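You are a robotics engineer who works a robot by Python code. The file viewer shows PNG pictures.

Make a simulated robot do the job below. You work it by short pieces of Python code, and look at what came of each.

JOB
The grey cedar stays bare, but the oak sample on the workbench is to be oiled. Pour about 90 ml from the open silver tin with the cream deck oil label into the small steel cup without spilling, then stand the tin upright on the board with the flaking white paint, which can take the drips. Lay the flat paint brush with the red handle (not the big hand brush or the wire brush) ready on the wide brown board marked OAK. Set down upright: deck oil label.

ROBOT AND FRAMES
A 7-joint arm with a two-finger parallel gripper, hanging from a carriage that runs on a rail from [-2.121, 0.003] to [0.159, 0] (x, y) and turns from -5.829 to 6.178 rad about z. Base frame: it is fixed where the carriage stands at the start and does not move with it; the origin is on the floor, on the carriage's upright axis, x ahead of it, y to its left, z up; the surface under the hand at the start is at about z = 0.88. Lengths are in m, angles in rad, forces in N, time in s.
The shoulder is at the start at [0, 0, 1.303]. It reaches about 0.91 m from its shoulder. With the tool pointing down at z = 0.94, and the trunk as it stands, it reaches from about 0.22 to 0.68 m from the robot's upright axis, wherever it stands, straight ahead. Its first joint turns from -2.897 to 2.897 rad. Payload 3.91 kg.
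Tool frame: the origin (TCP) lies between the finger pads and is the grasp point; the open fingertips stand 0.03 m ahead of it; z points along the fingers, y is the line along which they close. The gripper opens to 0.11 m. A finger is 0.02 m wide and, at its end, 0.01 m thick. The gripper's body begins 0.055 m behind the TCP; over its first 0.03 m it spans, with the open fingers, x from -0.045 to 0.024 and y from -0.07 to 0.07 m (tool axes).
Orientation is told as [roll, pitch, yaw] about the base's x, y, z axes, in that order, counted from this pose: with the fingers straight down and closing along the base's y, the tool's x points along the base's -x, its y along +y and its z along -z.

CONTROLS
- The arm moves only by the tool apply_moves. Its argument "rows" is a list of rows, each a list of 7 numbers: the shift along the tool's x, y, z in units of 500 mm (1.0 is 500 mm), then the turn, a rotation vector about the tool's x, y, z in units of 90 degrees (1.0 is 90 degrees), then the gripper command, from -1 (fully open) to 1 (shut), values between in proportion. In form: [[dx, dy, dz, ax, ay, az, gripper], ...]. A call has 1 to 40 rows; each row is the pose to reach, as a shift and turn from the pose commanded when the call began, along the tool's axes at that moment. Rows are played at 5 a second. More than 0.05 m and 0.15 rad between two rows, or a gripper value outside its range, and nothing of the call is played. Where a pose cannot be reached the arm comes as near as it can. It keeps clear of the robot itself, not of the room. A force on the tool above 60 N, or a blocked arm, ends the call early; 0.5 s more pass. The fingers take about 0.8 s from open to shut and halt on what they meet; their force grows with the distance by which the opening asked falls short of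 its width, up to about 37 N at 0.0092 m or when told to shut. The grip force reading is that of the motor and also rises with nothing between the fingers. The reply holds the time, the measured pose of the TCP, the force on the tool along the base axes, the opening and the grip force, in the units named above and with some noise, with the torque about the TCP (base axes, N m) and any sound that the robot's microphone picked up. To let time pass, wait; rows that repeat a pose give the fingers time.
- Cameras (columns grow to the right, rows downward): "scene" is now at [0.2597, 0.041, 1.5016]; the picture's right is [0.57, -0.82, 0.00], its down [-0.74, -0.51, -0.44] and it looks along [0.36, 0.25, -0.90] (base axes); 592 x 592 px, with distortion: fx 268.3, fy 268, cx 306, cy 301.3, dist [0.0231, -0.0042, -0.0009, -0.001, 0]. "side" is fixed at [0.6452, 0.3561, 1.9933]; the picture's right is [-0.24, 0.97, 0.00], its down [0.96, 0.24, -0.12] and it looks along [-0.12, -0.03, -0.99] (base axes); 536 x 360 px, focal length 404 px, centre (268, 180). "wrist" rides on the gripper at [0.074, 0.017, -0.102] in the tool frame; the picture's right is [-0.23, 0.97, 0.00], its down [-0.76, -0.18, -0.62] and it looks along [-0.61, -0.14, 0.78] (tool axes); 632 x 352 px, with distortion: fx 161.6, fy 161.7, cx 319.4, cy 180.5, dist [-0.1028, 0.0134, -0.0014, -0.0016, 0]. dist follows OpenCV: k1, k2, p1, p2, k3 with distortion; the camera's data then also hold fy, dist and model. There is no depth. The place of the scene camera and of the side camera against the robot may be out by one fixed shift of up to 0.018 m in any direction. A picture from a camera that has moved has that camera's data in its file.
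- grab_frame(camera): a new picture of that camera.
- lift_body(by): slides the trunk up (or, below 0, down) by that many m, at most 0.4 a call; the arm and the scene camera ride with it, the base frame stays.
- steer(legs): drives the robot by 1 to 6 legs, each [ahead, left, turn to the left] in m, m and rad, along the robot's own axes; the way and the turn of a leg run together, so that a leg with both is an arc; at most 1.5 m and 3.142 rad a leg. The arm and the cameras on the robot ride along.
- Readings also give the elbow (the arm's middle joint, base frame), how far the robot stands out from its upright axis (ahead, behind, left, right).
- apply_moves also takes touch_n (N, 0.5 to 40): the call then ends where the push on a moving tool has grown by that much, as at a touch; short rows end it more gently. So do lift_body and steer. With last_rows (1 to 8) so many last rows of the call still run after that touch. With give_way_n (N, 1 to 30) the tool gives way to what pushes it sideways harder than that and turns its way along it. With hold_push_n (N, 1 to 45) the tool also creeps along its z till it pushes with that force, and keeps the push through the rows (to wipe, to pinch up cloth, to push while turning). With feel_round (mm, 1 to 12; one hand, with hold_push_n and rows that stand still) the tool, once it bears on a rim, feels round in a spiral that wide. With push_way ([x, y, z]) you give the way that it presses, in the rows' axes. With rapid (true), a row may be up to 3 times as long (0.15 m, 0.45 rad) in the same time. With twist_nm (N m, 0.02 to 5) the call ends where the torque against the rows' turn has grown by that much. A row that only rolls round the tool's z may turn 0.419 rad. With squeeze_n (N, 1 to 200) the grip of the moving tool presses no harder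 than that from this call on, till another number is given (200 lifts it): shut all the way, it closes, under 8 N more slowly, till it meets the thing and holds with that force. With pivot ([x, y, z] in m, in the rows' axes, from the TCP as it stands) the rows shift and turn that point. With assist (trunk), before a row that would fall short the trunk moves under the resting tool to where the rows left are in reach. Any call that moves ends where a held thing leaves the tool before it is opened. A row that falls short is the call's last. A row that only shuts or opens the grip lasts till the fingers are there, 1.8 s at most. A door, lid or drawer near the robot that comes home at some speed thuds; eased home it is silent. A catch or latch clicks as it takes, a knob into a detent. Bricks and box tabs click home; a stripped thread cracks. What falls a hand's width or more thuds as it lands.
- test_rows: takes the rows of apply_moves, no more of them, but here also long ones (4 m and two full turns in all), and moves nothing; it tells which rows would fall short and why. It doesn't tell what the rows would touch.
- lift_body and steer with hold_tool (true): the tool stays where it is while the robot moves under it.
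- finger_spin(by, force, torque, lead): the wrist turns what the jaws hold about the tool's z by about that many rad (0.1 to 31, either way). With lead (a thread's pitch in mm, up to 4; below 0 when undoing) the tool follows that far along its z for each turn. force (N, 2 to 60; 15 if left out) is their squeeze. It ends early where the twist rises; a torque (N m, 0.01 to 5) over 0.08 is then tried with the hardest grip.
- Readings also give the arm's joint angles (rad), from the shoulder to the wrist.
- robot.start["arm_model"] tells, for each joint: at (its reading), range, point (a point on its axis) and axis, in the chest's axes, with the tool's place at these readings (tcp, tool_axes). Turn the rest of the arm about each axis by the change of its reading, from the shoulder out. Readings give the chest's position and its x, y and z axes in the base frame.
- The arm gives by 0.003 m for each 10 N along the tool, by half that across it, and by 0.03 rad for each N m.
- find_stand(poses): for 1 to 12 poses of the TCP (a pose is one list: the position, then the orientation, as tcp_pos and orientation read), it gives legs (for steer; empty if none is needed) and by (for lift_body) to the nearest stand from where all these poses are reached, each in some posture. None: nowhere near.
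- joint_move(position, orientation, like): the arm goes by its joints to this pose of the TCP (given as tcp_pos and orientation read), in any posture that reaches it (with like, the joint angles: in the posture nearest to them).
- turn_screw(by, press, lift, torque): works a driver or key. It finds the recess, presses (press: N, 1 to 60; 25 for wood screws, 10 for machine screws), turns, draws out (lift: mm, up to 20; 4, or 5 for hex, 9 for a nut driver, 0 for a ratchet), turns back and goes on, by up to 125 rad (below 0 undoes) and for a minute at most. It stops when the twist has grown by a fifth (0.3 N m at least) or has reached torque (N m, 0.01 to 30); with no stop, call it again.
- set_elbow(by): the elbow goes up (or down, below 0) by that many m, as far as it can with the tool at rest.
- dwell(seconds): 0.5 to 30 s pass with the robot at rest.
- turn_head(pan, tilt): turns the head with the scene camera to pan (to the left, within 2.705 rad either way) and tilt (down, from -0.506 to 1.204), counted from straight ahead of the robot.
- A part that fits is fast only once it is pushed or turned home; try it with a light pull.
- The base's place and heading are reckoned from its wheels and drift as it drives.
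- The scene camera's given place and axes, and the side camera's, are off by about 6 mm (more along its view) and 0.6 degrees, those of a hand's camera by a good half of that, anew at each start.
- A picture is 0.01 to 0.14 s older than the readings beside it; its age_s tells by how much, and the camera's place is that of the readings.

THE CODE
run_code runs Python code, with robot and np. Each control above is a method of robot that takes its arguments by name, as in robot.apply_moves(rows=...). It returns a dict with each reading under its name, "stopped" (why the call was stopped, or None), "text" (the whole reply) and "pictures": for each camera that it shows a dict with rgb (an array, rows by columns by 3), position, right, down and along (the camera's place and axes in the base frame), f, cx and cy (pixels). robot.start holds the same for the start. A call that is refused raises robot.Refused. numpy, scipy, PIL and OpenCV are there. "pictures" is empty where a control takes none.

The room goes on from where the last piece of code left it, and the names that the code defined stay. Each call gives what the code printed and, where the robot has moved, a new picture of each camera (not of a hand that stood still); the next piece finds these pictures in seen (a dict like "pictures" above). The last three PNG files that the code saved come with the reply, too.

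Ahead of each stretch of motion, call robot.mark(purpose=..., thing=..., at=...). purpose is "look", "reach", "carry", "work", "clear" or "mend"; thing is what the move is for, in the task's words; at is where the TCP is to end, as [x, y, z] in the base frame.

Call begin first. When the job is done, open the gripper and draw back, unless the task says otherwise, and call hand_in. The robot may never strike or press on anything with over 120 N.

Request:
begin()

```text
The code runs in /workdir/runs/start0.
time: 0.0
tcp_pos: [0.419, 0.344, 1.2705]
orientation: [-0.001, 0.003, 0.001]
contact_force: [0.2, 0.6, 0.1]
torque: [-0.04, 0.02, -0.01]
gripper_width: 0.1101
grip_force: 0.0
joint angles: [-1.363, 1.6, 1.133, 1.468, -1.557, -2.011, -0.108]
elbow: [0.1044, 0.341, 1.3298]
trunk travel left (down, up): [-0.225, 0.355]
robot x, y, heading: [0.0001, -0.0028, 0.001]
stands out: [0.465, 0.094, 0.419, 0.094]
chest position: [0.0006, -0.0004, 1.3031]
chest axes: [[1.0, 0.0, 0.0], [0.0, 1.0, 0.0], [0.0, 0.0, 1.0]]
head pan, tilt: [0.6, 1.117]
at 0 s; pictures: scene, wrist, side
```

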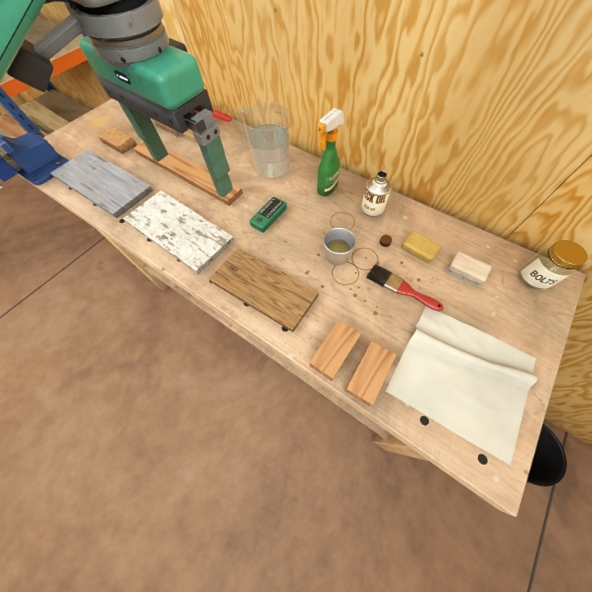

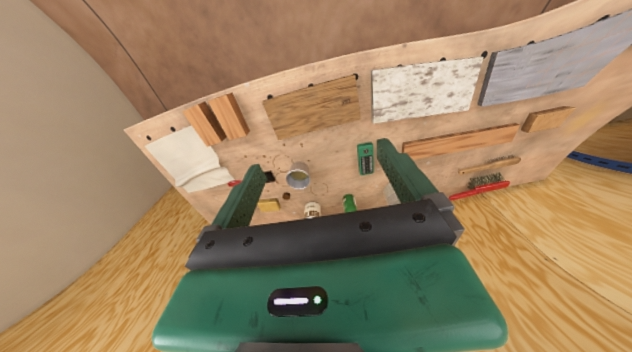

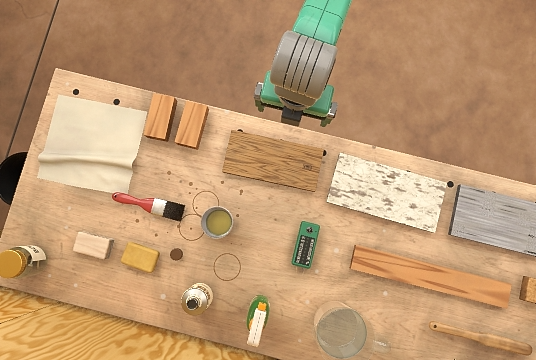

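```python
from PIL import Image
import cv2
S=robot.start
print(S.keys())
for k,v in S['pictures'].items():
    print(k,{a:b for a,b in v.items() if a!='rgb'})
print(S['arm_model'])
def crop(pic,x0,y0,x1,y1,s,name):
    im=Image.fromarray(pic['rgb']).crop((x0,y0,x1,y1)).resize(((x1-x0)*s,(y1-y0)*s),Image.BICUBIC); im.save(name)
P0=S['pictures']
crop(P0['scene'],290,150,460,320,6,'a.png')
crop(P0['side'],100,170,290,350,6,'b.png')
crop(P0['wrist'],220,60,420,240,5,'c.png')
```

```text
dict_keys(['stopped', 'text', 'time', 'tcp_pos', 'orientation', 'contact_force', 'torque', 'gripper_width', 'grip_force', 'joint angles', 'elbow', 'trunk travel left (down, up)', 'robot x, y, heading', 'stands out', 'chest position', 'chest axes', 'head pan, tilt', 'pictures', 'arm_model'])
scene {'position': array([0.2597, 0.041 , 1.5016]), 'right': array([ 0.5653, -0.8249,  0.    ]), 'down': array([-0.7415, -0.5081, -0.4382]), 'along': array([ 0.3615,  0.2477, -0.8989]), 'f': 268.3, 'cx': 306.0, 'cy': 301.3, 'fy': 268.0, 'dist': array([ 0.0231, -0.0042, -0.0009, -0.001 ,  0.    ]), 'model': 'radial', 'age_s': 0.084}
wrist {'position': array([0.3464, 0.3597, 1.3711]), 'right': array([ 2.262e-01,  9.741e-01, -9.000e-04]), 'down': array([ 0.7622, -0.1765,  0.6228]), 'along': array([ 0.6065, -0.1416, -0.7824]), 'f': 161.6, 'cx': 319.4, 'cy': 180.5, 'fy': 161.7, 'dist': array([-0.1028,  0.0134, -0.0014, -0.0016,  0.    ]), 'model': 'radial', 'age_s': 0.089}
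side {'position': array([0.6452, 0.3561, 1.9933]), 'right': array([-0.2427,  0.9701,  0.    ]), 'down': array([ 0.9628,  0.2408, -0.1227]), 'along': array([-0.119 , -0.0298, -0.9924]), 'f': 404.5, 'cx': 268.0, 'cy': 180.0, 'age_s': 0.071}
{'at': [-1.3638, 1.60117, 1.13342, 1.468, -1.55614, -2.0101, -0.10769], 'range': [[-2.86234, 2.86234], [-1.15192, 2.16421], [-2.56563, 2.56563], [0.03491, 2.56563], [-2.86234, 2.86234], [-2.00713, 2.00713], [-3.00197, 3.00197]], 'point': [[0.0, 0.0, 0.1028], [0.0, 0.0, 0.0], [0.0219, 0.1044, 0.0033], [0.1062, 0.3404, 0.0267], [0.2097, 0.367, 0.0729], [0.4205, 0.3442, 0.1723], [0.4204, 0.3442, 0.1023]], 'axis': [[0.0, 0.0, -1.0], [0.9787, -0.2055, 0.0], [0.2054, 0.9782, 0.0303], [0.4202, -0.0602, -0.9054], [0.9003, -0.0972, 0.4243], [-0.1074, -0.9942, 0.0001], [-0.0011, 0.0001, -1.0]], 'slides': [False, False, False, False, False, False, False], 'tcp': [0.4203, 0.3442, -0.0327], 'tool_axes': [[-1.0, -0.0001, 0.0011], [-0.0001, 1.0, 0.0001], [-0.0011, 0.0001, -1.0]]}
at 0 s; pictures: a.png, b.png, c.png
```

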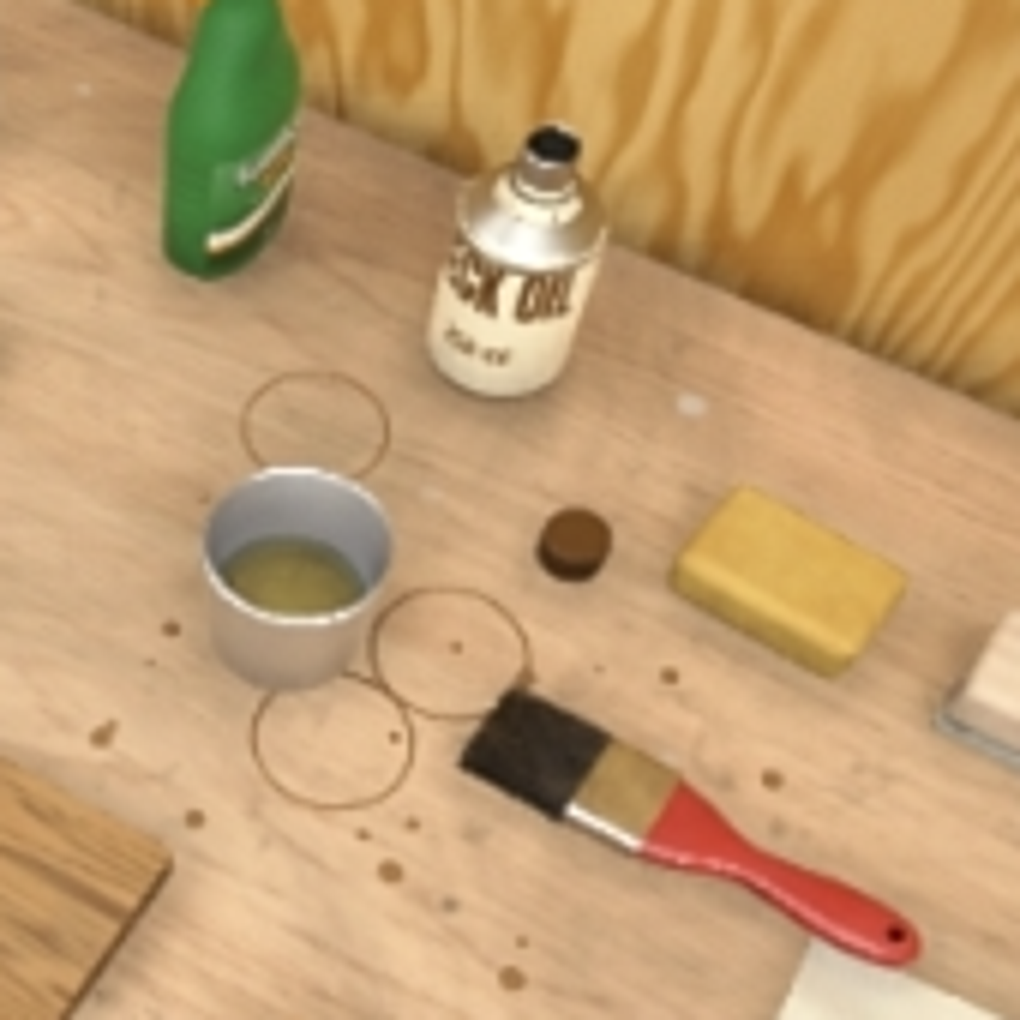

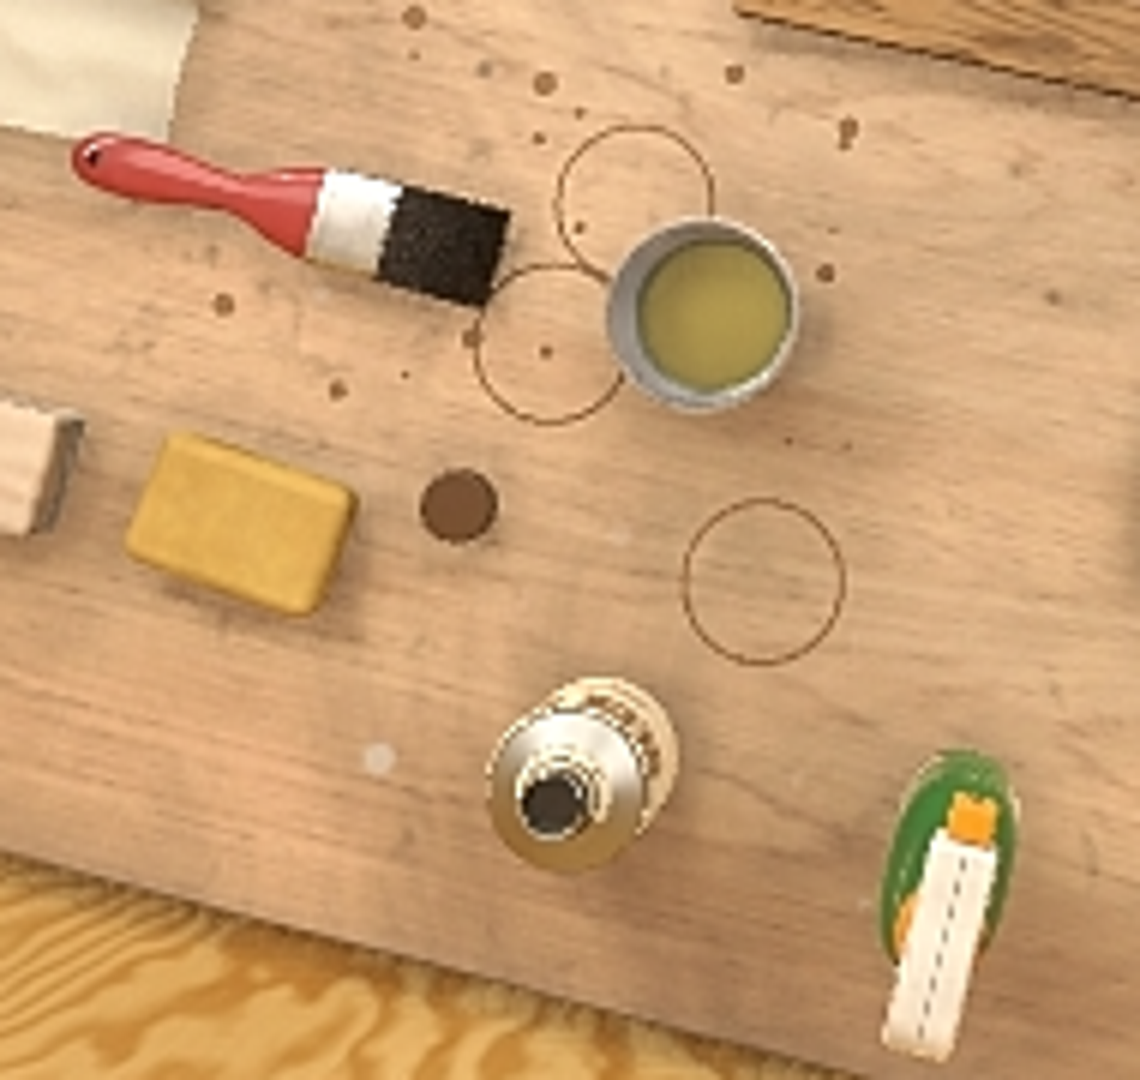

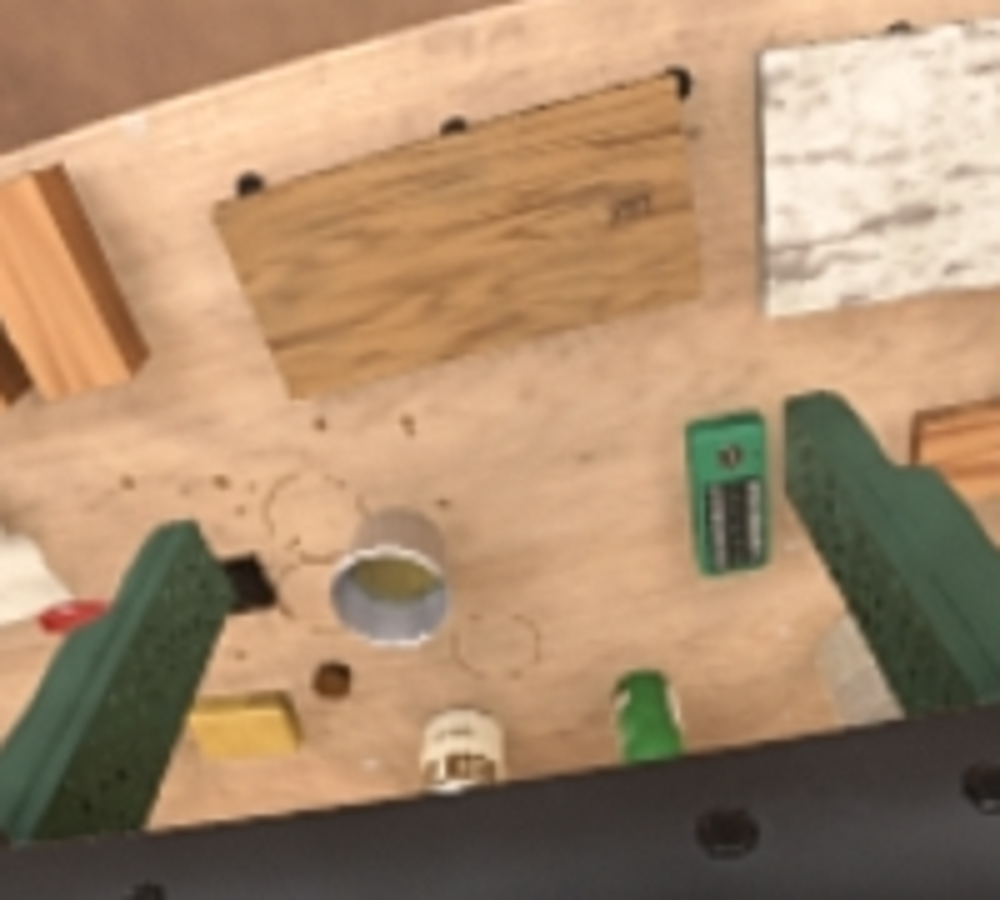

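```python
def K(p): return np.array([[p['f'],0,p['cx']],[0,p.get('fy',p['f']),p['cy']],[0,0,1.]])
def D(p): return np.array(p.get('dist',np.zeros(5)),float)
def Rc(p): return np.array([p['right'],p['down'],p['along']],float)
def ray(p,uv):
    x=cv2.undistortPointsIter(np.array([[uv]],float),K(p),D(p),None,None,(3,100,1e-9))[0,0]
    d=Rc(p).T@np.array([x[0],x[1],1]); return np.array(p['position'],float),d/np.linalg.norm(d)
def onz(p,uv,z):
    o,d=ray(p,uv); return o+d*(z-o[2])/d[2]
def proj(p,X):
    X=np.atleast_2d(X).astype(float); Xc=(X-p['position'])@Rc(p).T
    return cv2.projectPoints(Xc,np.zeros(3),np.zeros(3),K(p),D(p))[0][:,0]
def tri(obs):
    A=np.zeros((3,3));b=np.zeros(3)
    for p,uv in obs:
        o,d=ray(p,uv);M=np.eye(3)-np.outer(d,d);A+=M;b+=M@o
    X=np.linalg.solve(A,b)
    return X,[np.round(proj(p,X)[0]-uv,1) for p,uv in obs]
def avg(cam,n=6):
    ps=[robot.grab_frame(camera=cam)['pictures'][cam] for i in range(n)]
    p=dict(ps[-1]); p['rgb']=np.mean([q['rgb'].astype(float) for q in ps],0).round().astype(np.uint8)
    for k in ['position','right','down','along']: p[k]=np.mean([q[k] for q in ps],0)
    return p
A0={c:avg(c) for c in ['scene','side','wrist']}
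np.set_printoptions(precision=4,suppress=True)
sc=lambda x,y:(290+x/6-.5,150+y/6-.5)
sd=lambda x,y:(100+x/6-.5,170+y/6-.5)
wr=lambda x,y:(220+x/5-.5,60+y/5-.5)
F={'ring1':[sc(315,428),sd(764,581),wr(497,645)],
'ring2':[sc(450,652),sd(552,343),None],
'ring3':[sc(332,740),sd(636,203),wr(314,515)],
'spotA':[sc(195,819),sd(735,74),wr(320,425)],
'spotB':[sc(172,628),sd(826,273),wr(443,502)],
'spotC':[sc(390,871),sd(545,83),wr(221,483)],
'spotD':[sc(512,978),sd(414,17),wr(128,483)],
'cuprim':[sc(298,545),sd(704,314),wr(390,594)],
'mouth':[sc(553,144),sd(553,803),None],
'cap':[sc(577,536),sd(459,506),wr(331,681)],
'hole':[sc(897,935),sd(93,158),None]}
for k,v in F.items():
    obs=[(A0[c],u) for c,u in zip(['scene','side','wrist'],v) if u]
    print(k,*tri(obs)); print('    ',[onz(p,u,0.88) for p,u in obs])
crop(A0['scene'],300,160,410,280,9,'a.png')
crop(A0['side'],160,195,250,325,8,'b.png')
```

```text
ring1 [0.7645 0.2671 0.8982] [array([-2. ,  3.1]), array([-2.2, -0.6]), array([1.7, 2.3])]
     [array([0.7934, 0.2753, 0.88  ]), array([0.7667, 0.2718, 0.88  ]), array([0.7669, 0.2595, 0.88  ])]
ring2 [0.6883 0.152  0.9095] [array([-1.9,  0. ]), array([-1.8,  0.4])]
     [array([0.7127, 0.1533, 0.88  ]), array([0.6872, 0.1509, 0.88  ])]
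ring3 [0.6159 0.1701 0.9018] [array([-2.5,  2.8]), array([-1.7, -0.8]), array([1.5, 2.6])]
     [array([0.6403, 0.1739, 0.88  ]), array([0.6163, 0.1714, 0.88  ]), array([0.6168, 0.1598, 0.88  ])]
spotA [0.5498 0.1986 0.9039] [array([-2.6,  2.2]), array([-1.8, -0.4]), array([1.3, 2.3])]
     [array([0.5709, 0.2028, 0.88  ]), array([0.5476, 0.2002, 0.88  ]), array([0.5513, 0.1892, 0.88  ])]
spotB [0.6264 0.2602 0.9011] [array([-2.4,  2.8]), array([-2. , -0.5]), array([1.6, 2.5])]
     [array([0.651 , 0.2675, 0.88  ]), array([0.6261, 0.2641, 0.88  ]), array([0.6276, 0.253 , 0.88  ])]
spotC [0.5742 0.1176 0.9045] [array([-2.6,  2.4]), array([-1.3, -0.4]), array([1.1, 2.3])]
     [array([0.5971, 0.1188, 0.88  ]), array([0.573 , 0.1162, 0.88  ]), array([0.5766, 0.1052, 0.88  ])]
spotD [0.5597 0.053  0.9036] [array([-2.8,  2.6]), array([-0.9, -0.3]), array([0.8, 2.5])]
     [array([0.5819, 0.0511, 0.88  ]), array([0.558 , 0.0491, 0.88  ]), array([0.5606, 0.0396, 0.88  ])]
cuprim [0.6563 0.219  0.9557] [array([-2.5,  3.5]), array([-2. , -0.7]), array([1.7, 2.9])]
     [array([0.726 , 0.2441, 0.88  ]), array([0.6577, 0.2148, 0.88  ]), array([0.6976, 0.1912, 0.88  ])]
mouth [0.8542 0.221  1.0271] [array([-1.9,  0.2]), array([-2. ,  0.5])]
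     [array([1.0426, 0.2719, 0.88  ]), array([0.8834, 0.2053, 0.88  ])]
cap [0.7632 0.1306 0.9116] [array([-2.5,  3.8]), array([-1.9, -1. ]), array([1.6, 2.8])]
     [array([0.8065, 0.1357, 0.88  ]), array([0.768 , 0.1296, 0.88  ]), array([0.7749, 0.1137, 0.88  ])]
hole [ 0.6574 -0.0618  0.9268] [array([-1.7, -0.2]), array([-1.5,  0. ])]
     [array([ 0.6917, -0.0739,  0.88  ]), array([ 0.6569, -0.0763,  0.88  ])]
at 0 s; pictures: a.png, b.png
```

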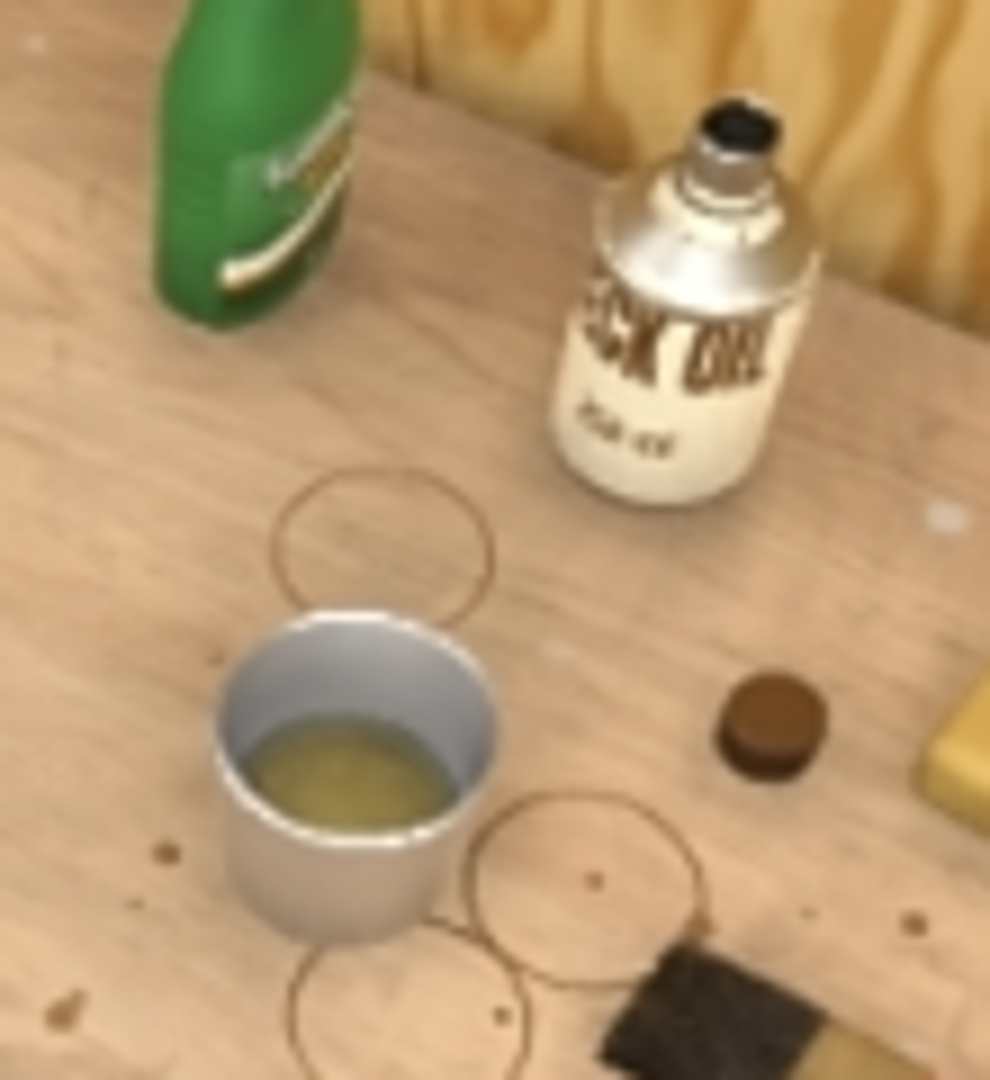

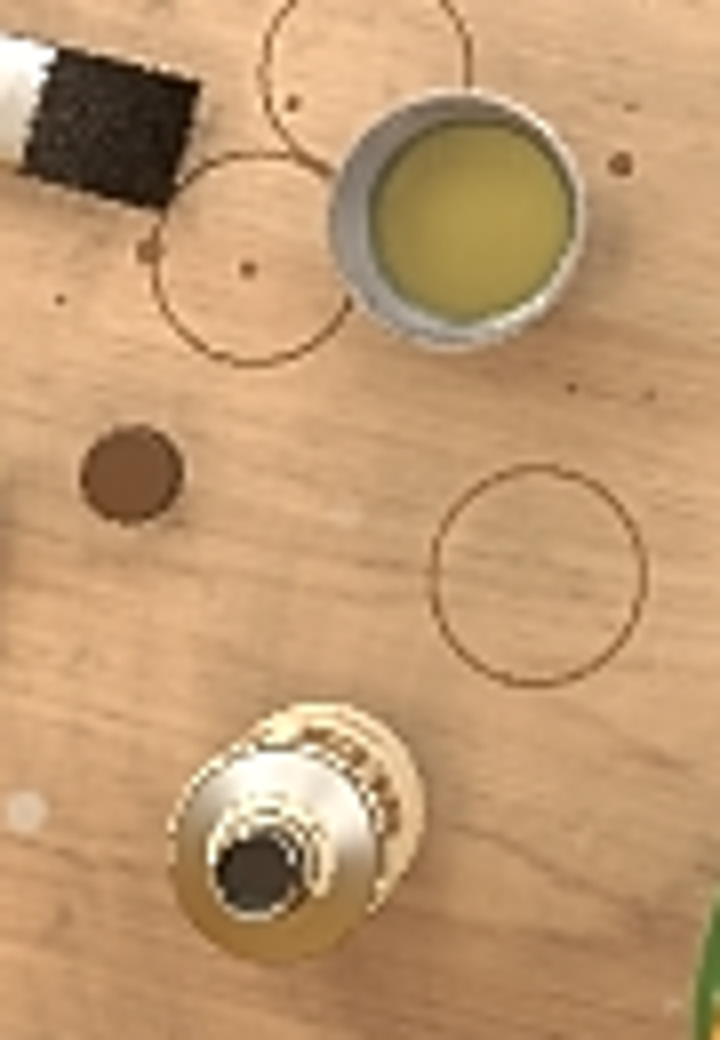

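```python
def ortho(p,z,x0=0.3,x1=1.05,y0=-0.35,y1=1.15,res=0.001):
    xs=np.arange(x1,x0,-res);ys=np.arange(y1,y0,-res)
    Y,X=np.meshgrid(ys,xs);P=np.c_[X.ravel(),Y.ravel(),np.full(X.size,z)]
    uv=fproj(p,P).astype(np.float32)
    return cv2.remap(p['rgb'],uv[:,0].reshape(X.shape),uv[:,1].reshape(X.shape),cv2.INTER_CUBIC)
def fproj(p,X):
    Xc=(np.atleast_2d(X)-p['position'])@Rc(p).T
    x=Xc[:,0]/Xc[:,2];y=Xc[:,1]/Xc[:,2];k1,k2,p1,p2,k3=D(p);r2=x*x+y*y
    f=1+k1*r2+k2*r2*r2
    xd=x*f+2*p1*x*y+p2*(r2+2*x*x);yd=y*f+p1*(r2+2*y*y)+2*p2*x*y
    return np.c_[p['f']*xd+p['cx'],p.get('fy',p['f'])*yd+p['cy']]
for c,n in zip(['scene','side','wrist'],'abc'):
    Image.fromarray(ortho(A0[c],0.88)).save(n+'.png')
```

```text
at 0 s; pictures: a.png, b.png, c.png
```

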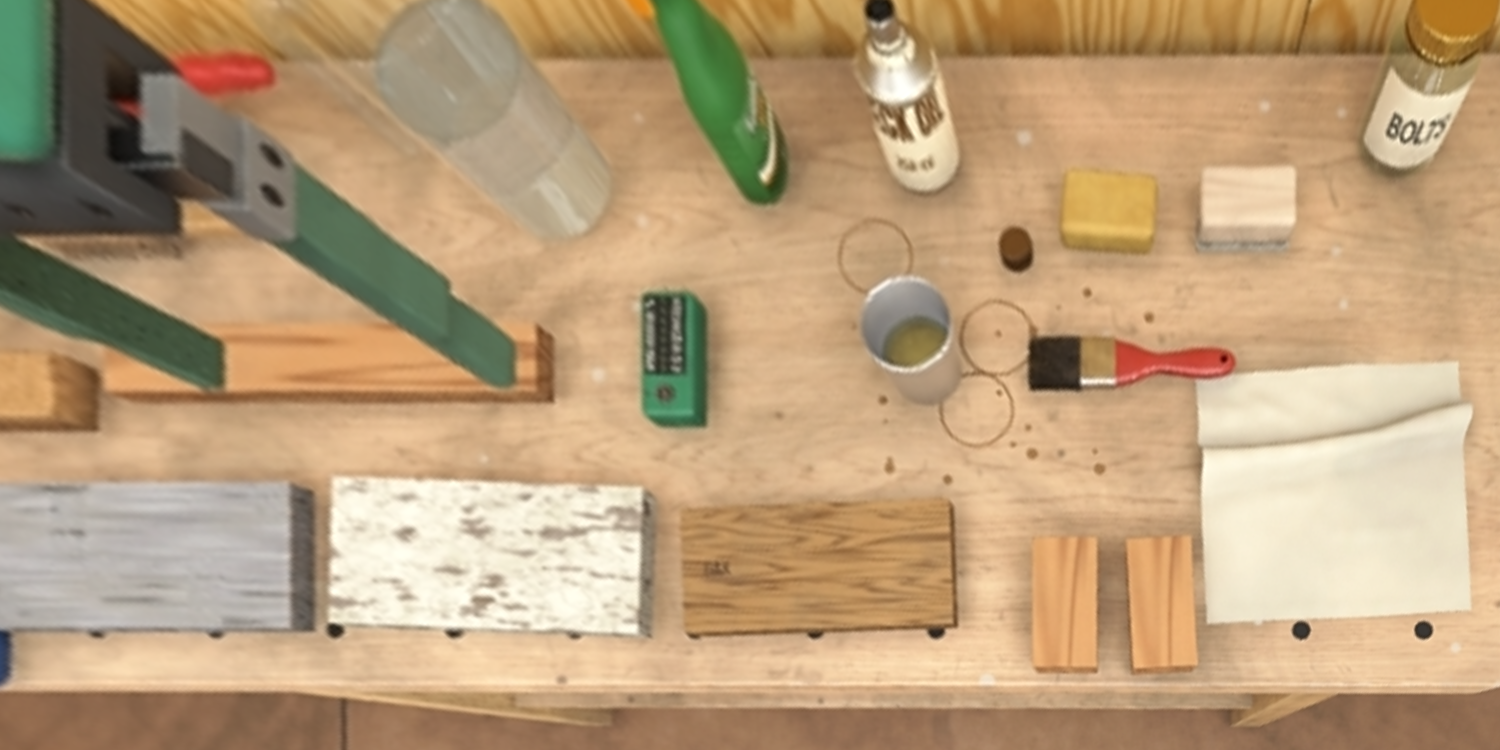

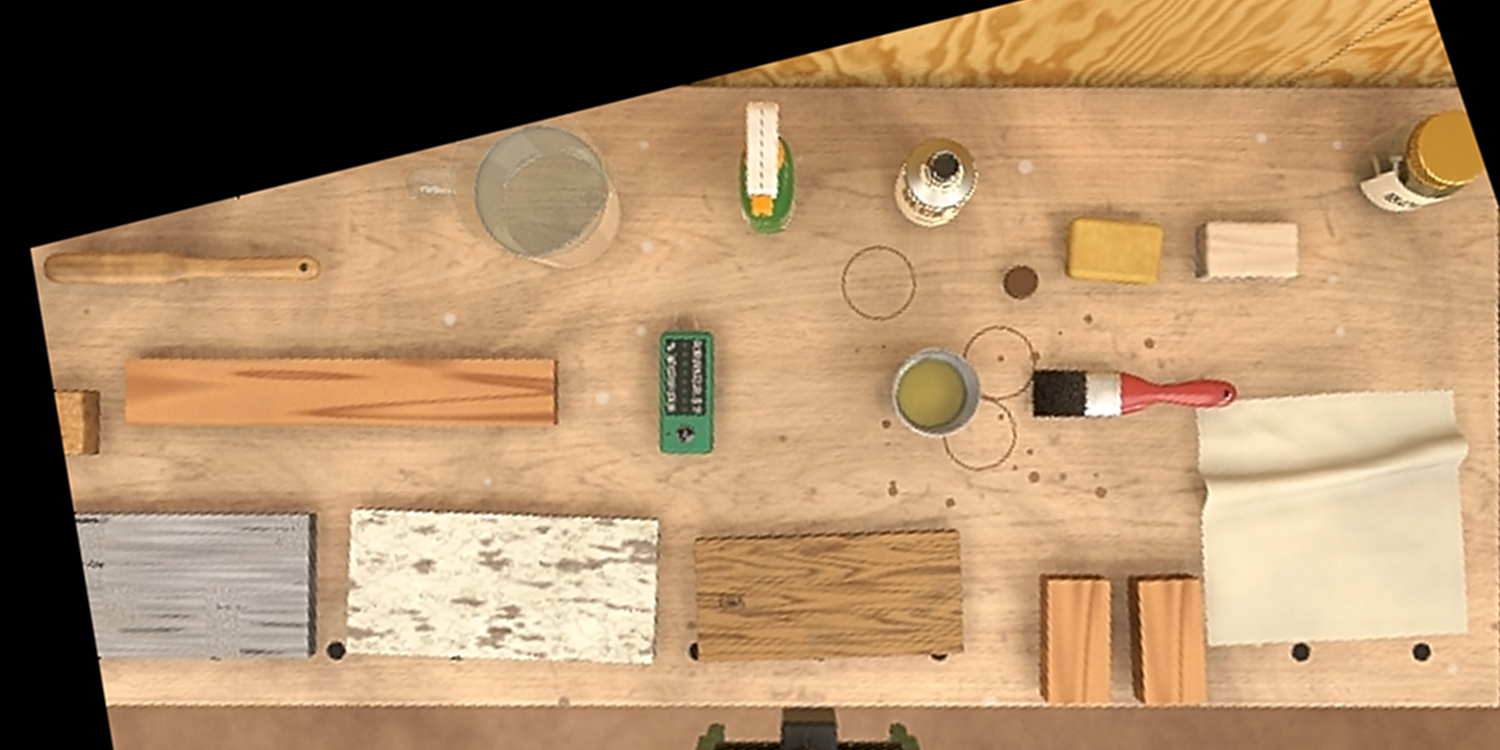

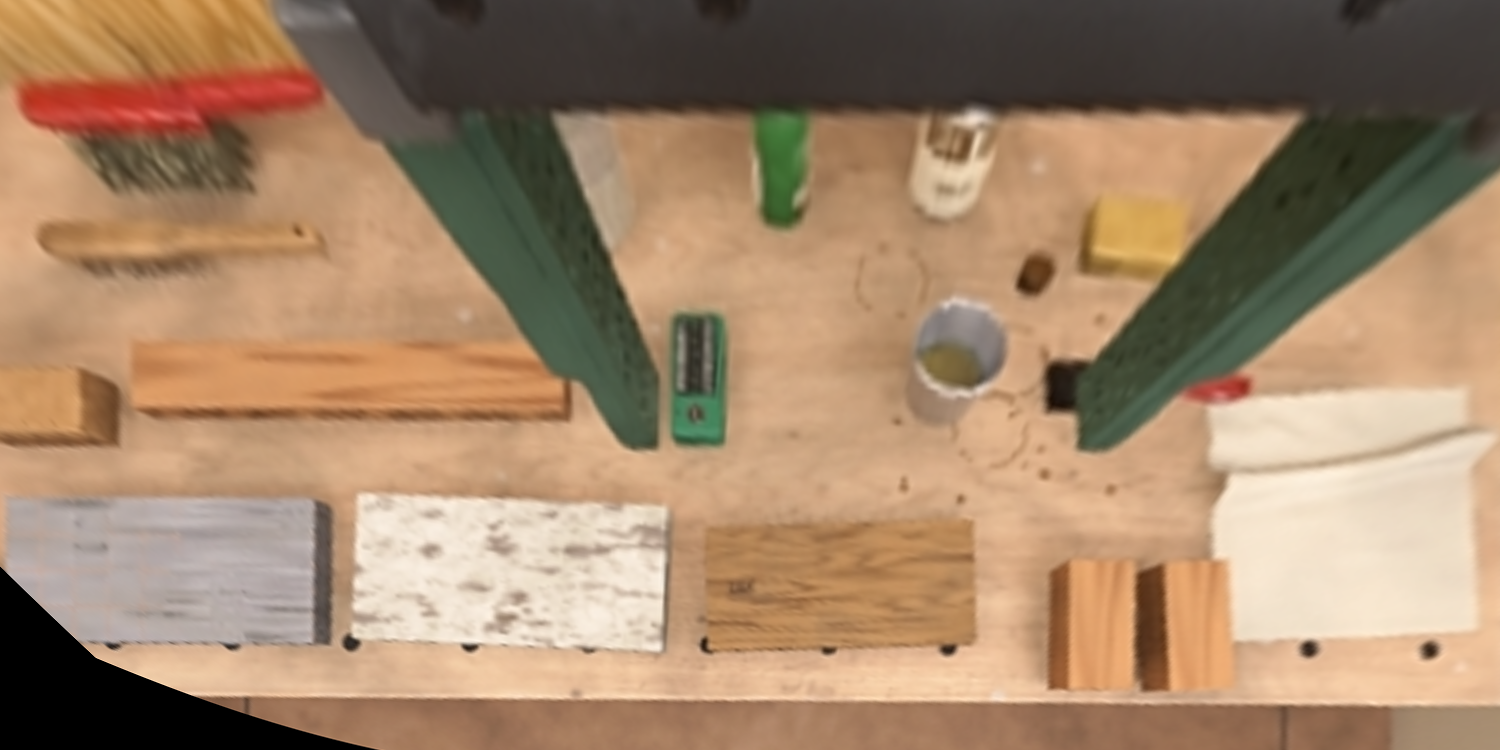

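```python
from scipy.spatial.transform import Rotation as Rot
from scipy.optimize import least_squares
cams=['scene','side','wrist']
def o2p(c,uv): return None if uv is None else fproj(A0[c],[1.05-uv[1]*1e-3,1.15-uv[0]*1e-3,0.88])[0]
OF=[[(1424,630),(1422,652),(1430,650)],[(1301,630),(1301,652),(1310,649)],[(336,630),(336,651),(351,642)],[(1455,648),(1452,668),(1461,666)],
[(1023,137),(1025,167),(1037,164)],[(1265,106),(1261,138),None],[(639,118),(644,145),None],[(643,221),(647,247),None],[(599,375),(602,398),None],[None,(450,319),(465,315)],
[(484,458),(487,481),None],[(561,680),(564,702),(576,693)],[(779,415),(783,438),(794,434)],[(1087,293),(1088,319),(1100,319)],[(1149,317),(1149,344),None],[(1343,303),(1340,331),None]]
PL=[[o2p(c,u) for c,u in zip(cams,f)] for f in OF]+[[None if u is None else np.array(u) for u in F[k]] for k in ['ring1','ring2','ring3','spotA','spotB','spotC','spotD']]
def adj(p,d):
    q=dict(p);R=Rc(p);q['position']=np.array(p['position'])+R.T@d[:3]
    R2=Rot.from_rotvec(d[3:]).as_matrix()@R
    q['right'],q['down'],q['along']=R2;return q
tcp0=np.array([0.4200,0.3440,1.2705])
tips=[('wrist',tcp0+[0,0.055,-0.03],o2p('wrist',(657,411))),('wrist',tcp0+[0,-0.055,-0.03],o2p('wrist',(1079,413))),
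('scene',tcp0+[0,0.055,-0.03],o2p('scene',(224,365))),('scene',tcp0+[0,-0.065,-0.03],o2p('scene',(514,364)))]
for c,X,u in tips: print(c,fproj(A0[c],X)-u)
def res(x,usetips=True):
    C={c:adj(A0[c],x[6*i:6*i+6]) for i,c in enumerate(cams)};z=x[18];r=[]
    for j,f in enumerate(PL):
        X=[x[19+2*j],x[20+2*j],z]
        for c,u in zip(cams,f):
            if u is not None: r+=list((fproj(C[c],X)[0]-u)/0.35)
    for i,(sp,sa) in enumerate([(0.009,0.007),(0.009,0.007),(0.0025,0.004)]):
        r+=list(x[6*i:6*i+3]/sp)+list(x[6*i+3:6*i+6]/sa)
    r.append((z-0.878)/0.006)
    if usetips:
        for c,X,u in tips: r+=list((fproj(C[c],X)[0]-u)/1.0)
    return np.array(r)
x0=np.r_[np.zeros(18),0.88,np.concatenate([onz(A0['side'],f[1],0.88)[:2] for f in PL])]
for ut in [False,True]:
    s=least_squares(res,x0,args=(ut,));print(ut,s.cost,len(s.fun),s.x[:18].reshape(3,6),s.x[18])
    for i,c in enumerate(cams): print(c,Rc(A0[c]).T@s.x[6*i:6*i+3])
CAL={c:s.x[6*i:6*i+6] for i,c in enumerate(cams)};ZT=s.x[18]
C0={c:adj(A0[c],CAL[c]) for c in cams}
for k,v in F.items():
    obs=[(C0[c],u) for c,u in zip(cams,v) if u]
    print(k,*tri(obs))
crop(A0['scene'],110,90,260,220,7,'a.png')
crop(A0['wrist'],200,120,460,250,5,'b.png')
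```

```text
wrist [[ 4.1857 -4.9419]]
wrist [[ 3.981  -4.1401]]
scene [[-2.9818 10.9663]]
scene [[-2.7022 12.3923]]
False 13.489402063644606 139 [[ 0.0062  0.0165  0.0005  0.0012  0.0091 -0.0063]
 [-0.0068 -0.0003  0.0048  0.0048  0.0025 -0.0043]
 [ 0.0017  0.0006 -0.0004  0.002  -0.0038  0.0003]] 0.8795711964936651
scene [-0.0085 -0.0133 -0.0077]
side [ 0.0008 -0.0069 -0.0047]
wrist [0.0006 0.0016 0.0007]
True 19.159032314383932 147 [[-0.0014  0.0155  0.0021  0.003   0.0091 -0.0059]
 [-0.0017 -0.0039  0.012   0.003   0.0025 -0.0035]
 [ 0.0033 -0.0036 -0.0026  0.0009 -0.0045  0.0008]] 0.8831553932092994
scene [-0.0115 -0.0062 -0.0087]
side [-0.0048 -0.003  -0.0114]
wrist [-0.0036  0.0042 -0.0002]
ring1 [0.764  0.267  0.8822] [array([-0. ,  0.3]), array([-0. , -0.1]), array([0.1, 0.2])]
ring2 [0.6852 0.1481 0.8833] [array([ 0., -0.]), array([-0.,  0.])]
ring3 [0.6146 0.1681 0.8826] [array([0. , 0.3]), array([-0.1, -0.3]), array([0.3, 0.3])]
spotA [0.5475 0.197  0.8835] [array([ 0., -0.]), array([-0.1, -0. ]), array([0.1, 0. ])]
spotB [0.625  0.26   0.8827] [array([-0.1,  0.4]), array([ 0. , -0.1]), array([0.1, 0.4])]
spotC [0.5722 0.1144 0.8846] [array([ 0.1, -0. ]), array([-0. , -0.1]), array([ 0.1, -0. ])]
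spotD [0.5573 0.0484 0.8835] [array([0. , 0.1]), array([0.1, 0. ]), array([-0. ,  0.1])]
cuprim [0.6553 0.218  0.9391] [array([-0.3,  0.7]), array([-0.1, -0.1]), array([0.2, 0.5])]
mouth [0.8529 0.2175 1.0055] [array([-0.2,  0. ]), array([-0.2,  0.1])]
cap [0.7632 0.1283 0.8947] [array([-0.3,  0.8]), array([-0.2, -0.2]), array([0.3, 0.6])]
hole [ 0.6544 -0.071   0.8967] [array([ 0.1, -0. ]), array([0., 0.])]
at 0 s; pictures: a.png, b.png
```

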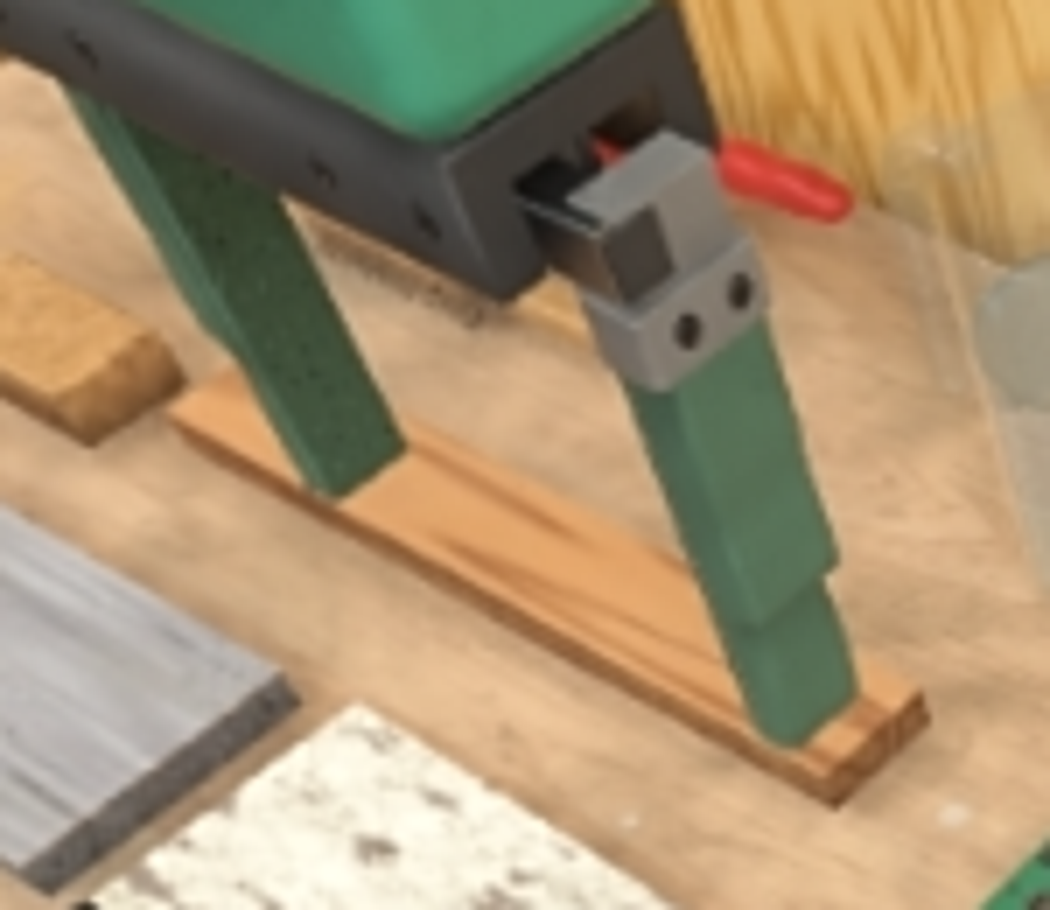

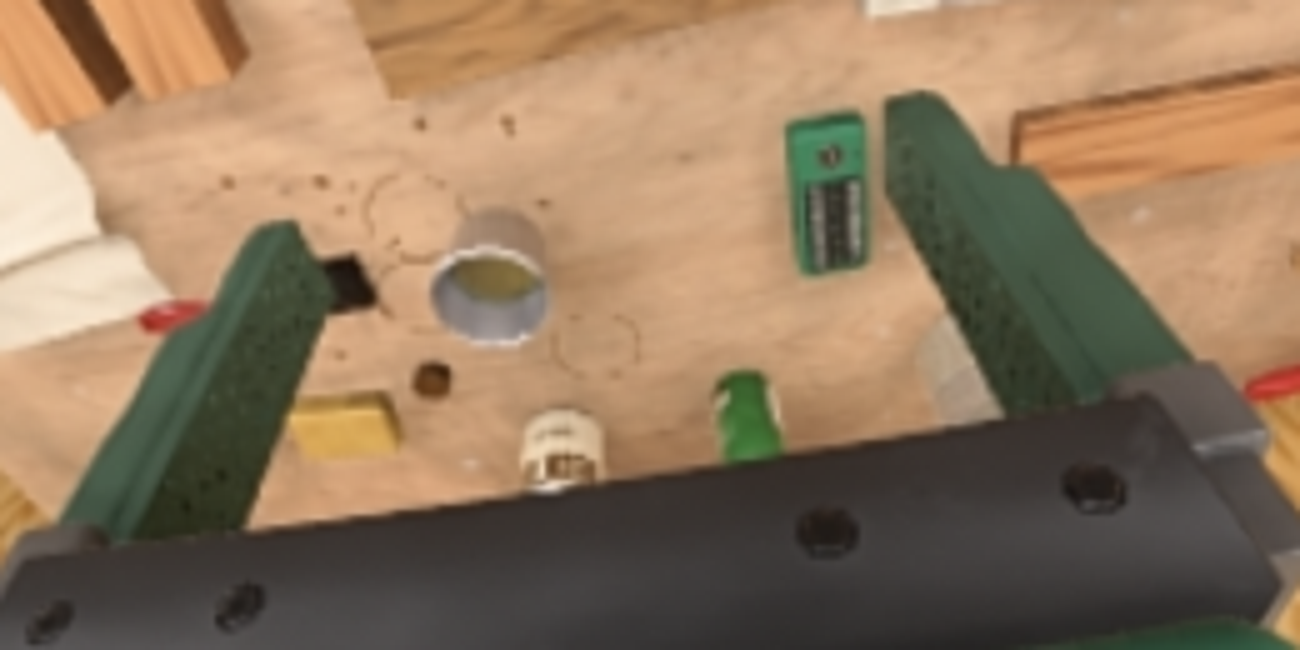

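```python
def circ(c,r,z,n=72):
    t=np.linspace(0,2*np.pi,n);return np.c_[c[0]+r*np.cos(t),c[1]+r*np.sin(t),np.full(n,z)]
def over(p,curves,box,s,name,dots=True):
    x0,y0,x1,y1=box
    im=np.array(Image.fromarray(p['rgb']).crop(box).resize(((x1-x0)*s,(y1-y0)*s),Image.BICUBIC))
    cols=[(255,0,0),(0,0,255),(0,200,0),(255,0,255),(0,220,220),(255,128,0)]
    for i,c in enumerate(curves):
        uv=(fproj(p,c)+0.5-[x0,y0])*s
        for u in uv:
            if np.all(np.abs(u)<1e4): cv2.circle(im,(int(u[0]),int(u[1])),1,cols[i%6],-1)
    Image.fromarray(im).save(name)
tin=np.array([0.8529,0.2175]);cup=np.array([0.6553,0.218])
cv=[circ(tin,0.0325,ZT),circ(tin,0.0325,ZT+0.086),circ(tin,0.014,ZT+0.106),circ(tin,0.014,1.0055),circ(cup,0.041,0.939),circ(cup,0.0335,ZT+0.008),circ(cup,0.034,ZT)]
over(C0['scene'],cv,(300,160,410,280),9,'a.png');over(C0['side'],cv,(160,195,250,325),8,'b.png');over(C0['wrist'],cv,(270,150,340,225),12,'c.png')
r=robot.grab_frame(camera='side');print(r.keys());print(r['text'])
```

```text
dict_keys(['stopped', 'text', 'taken', 'pictures'])
taken
at 0 s; pictures: a.png, b.png, c.png
```

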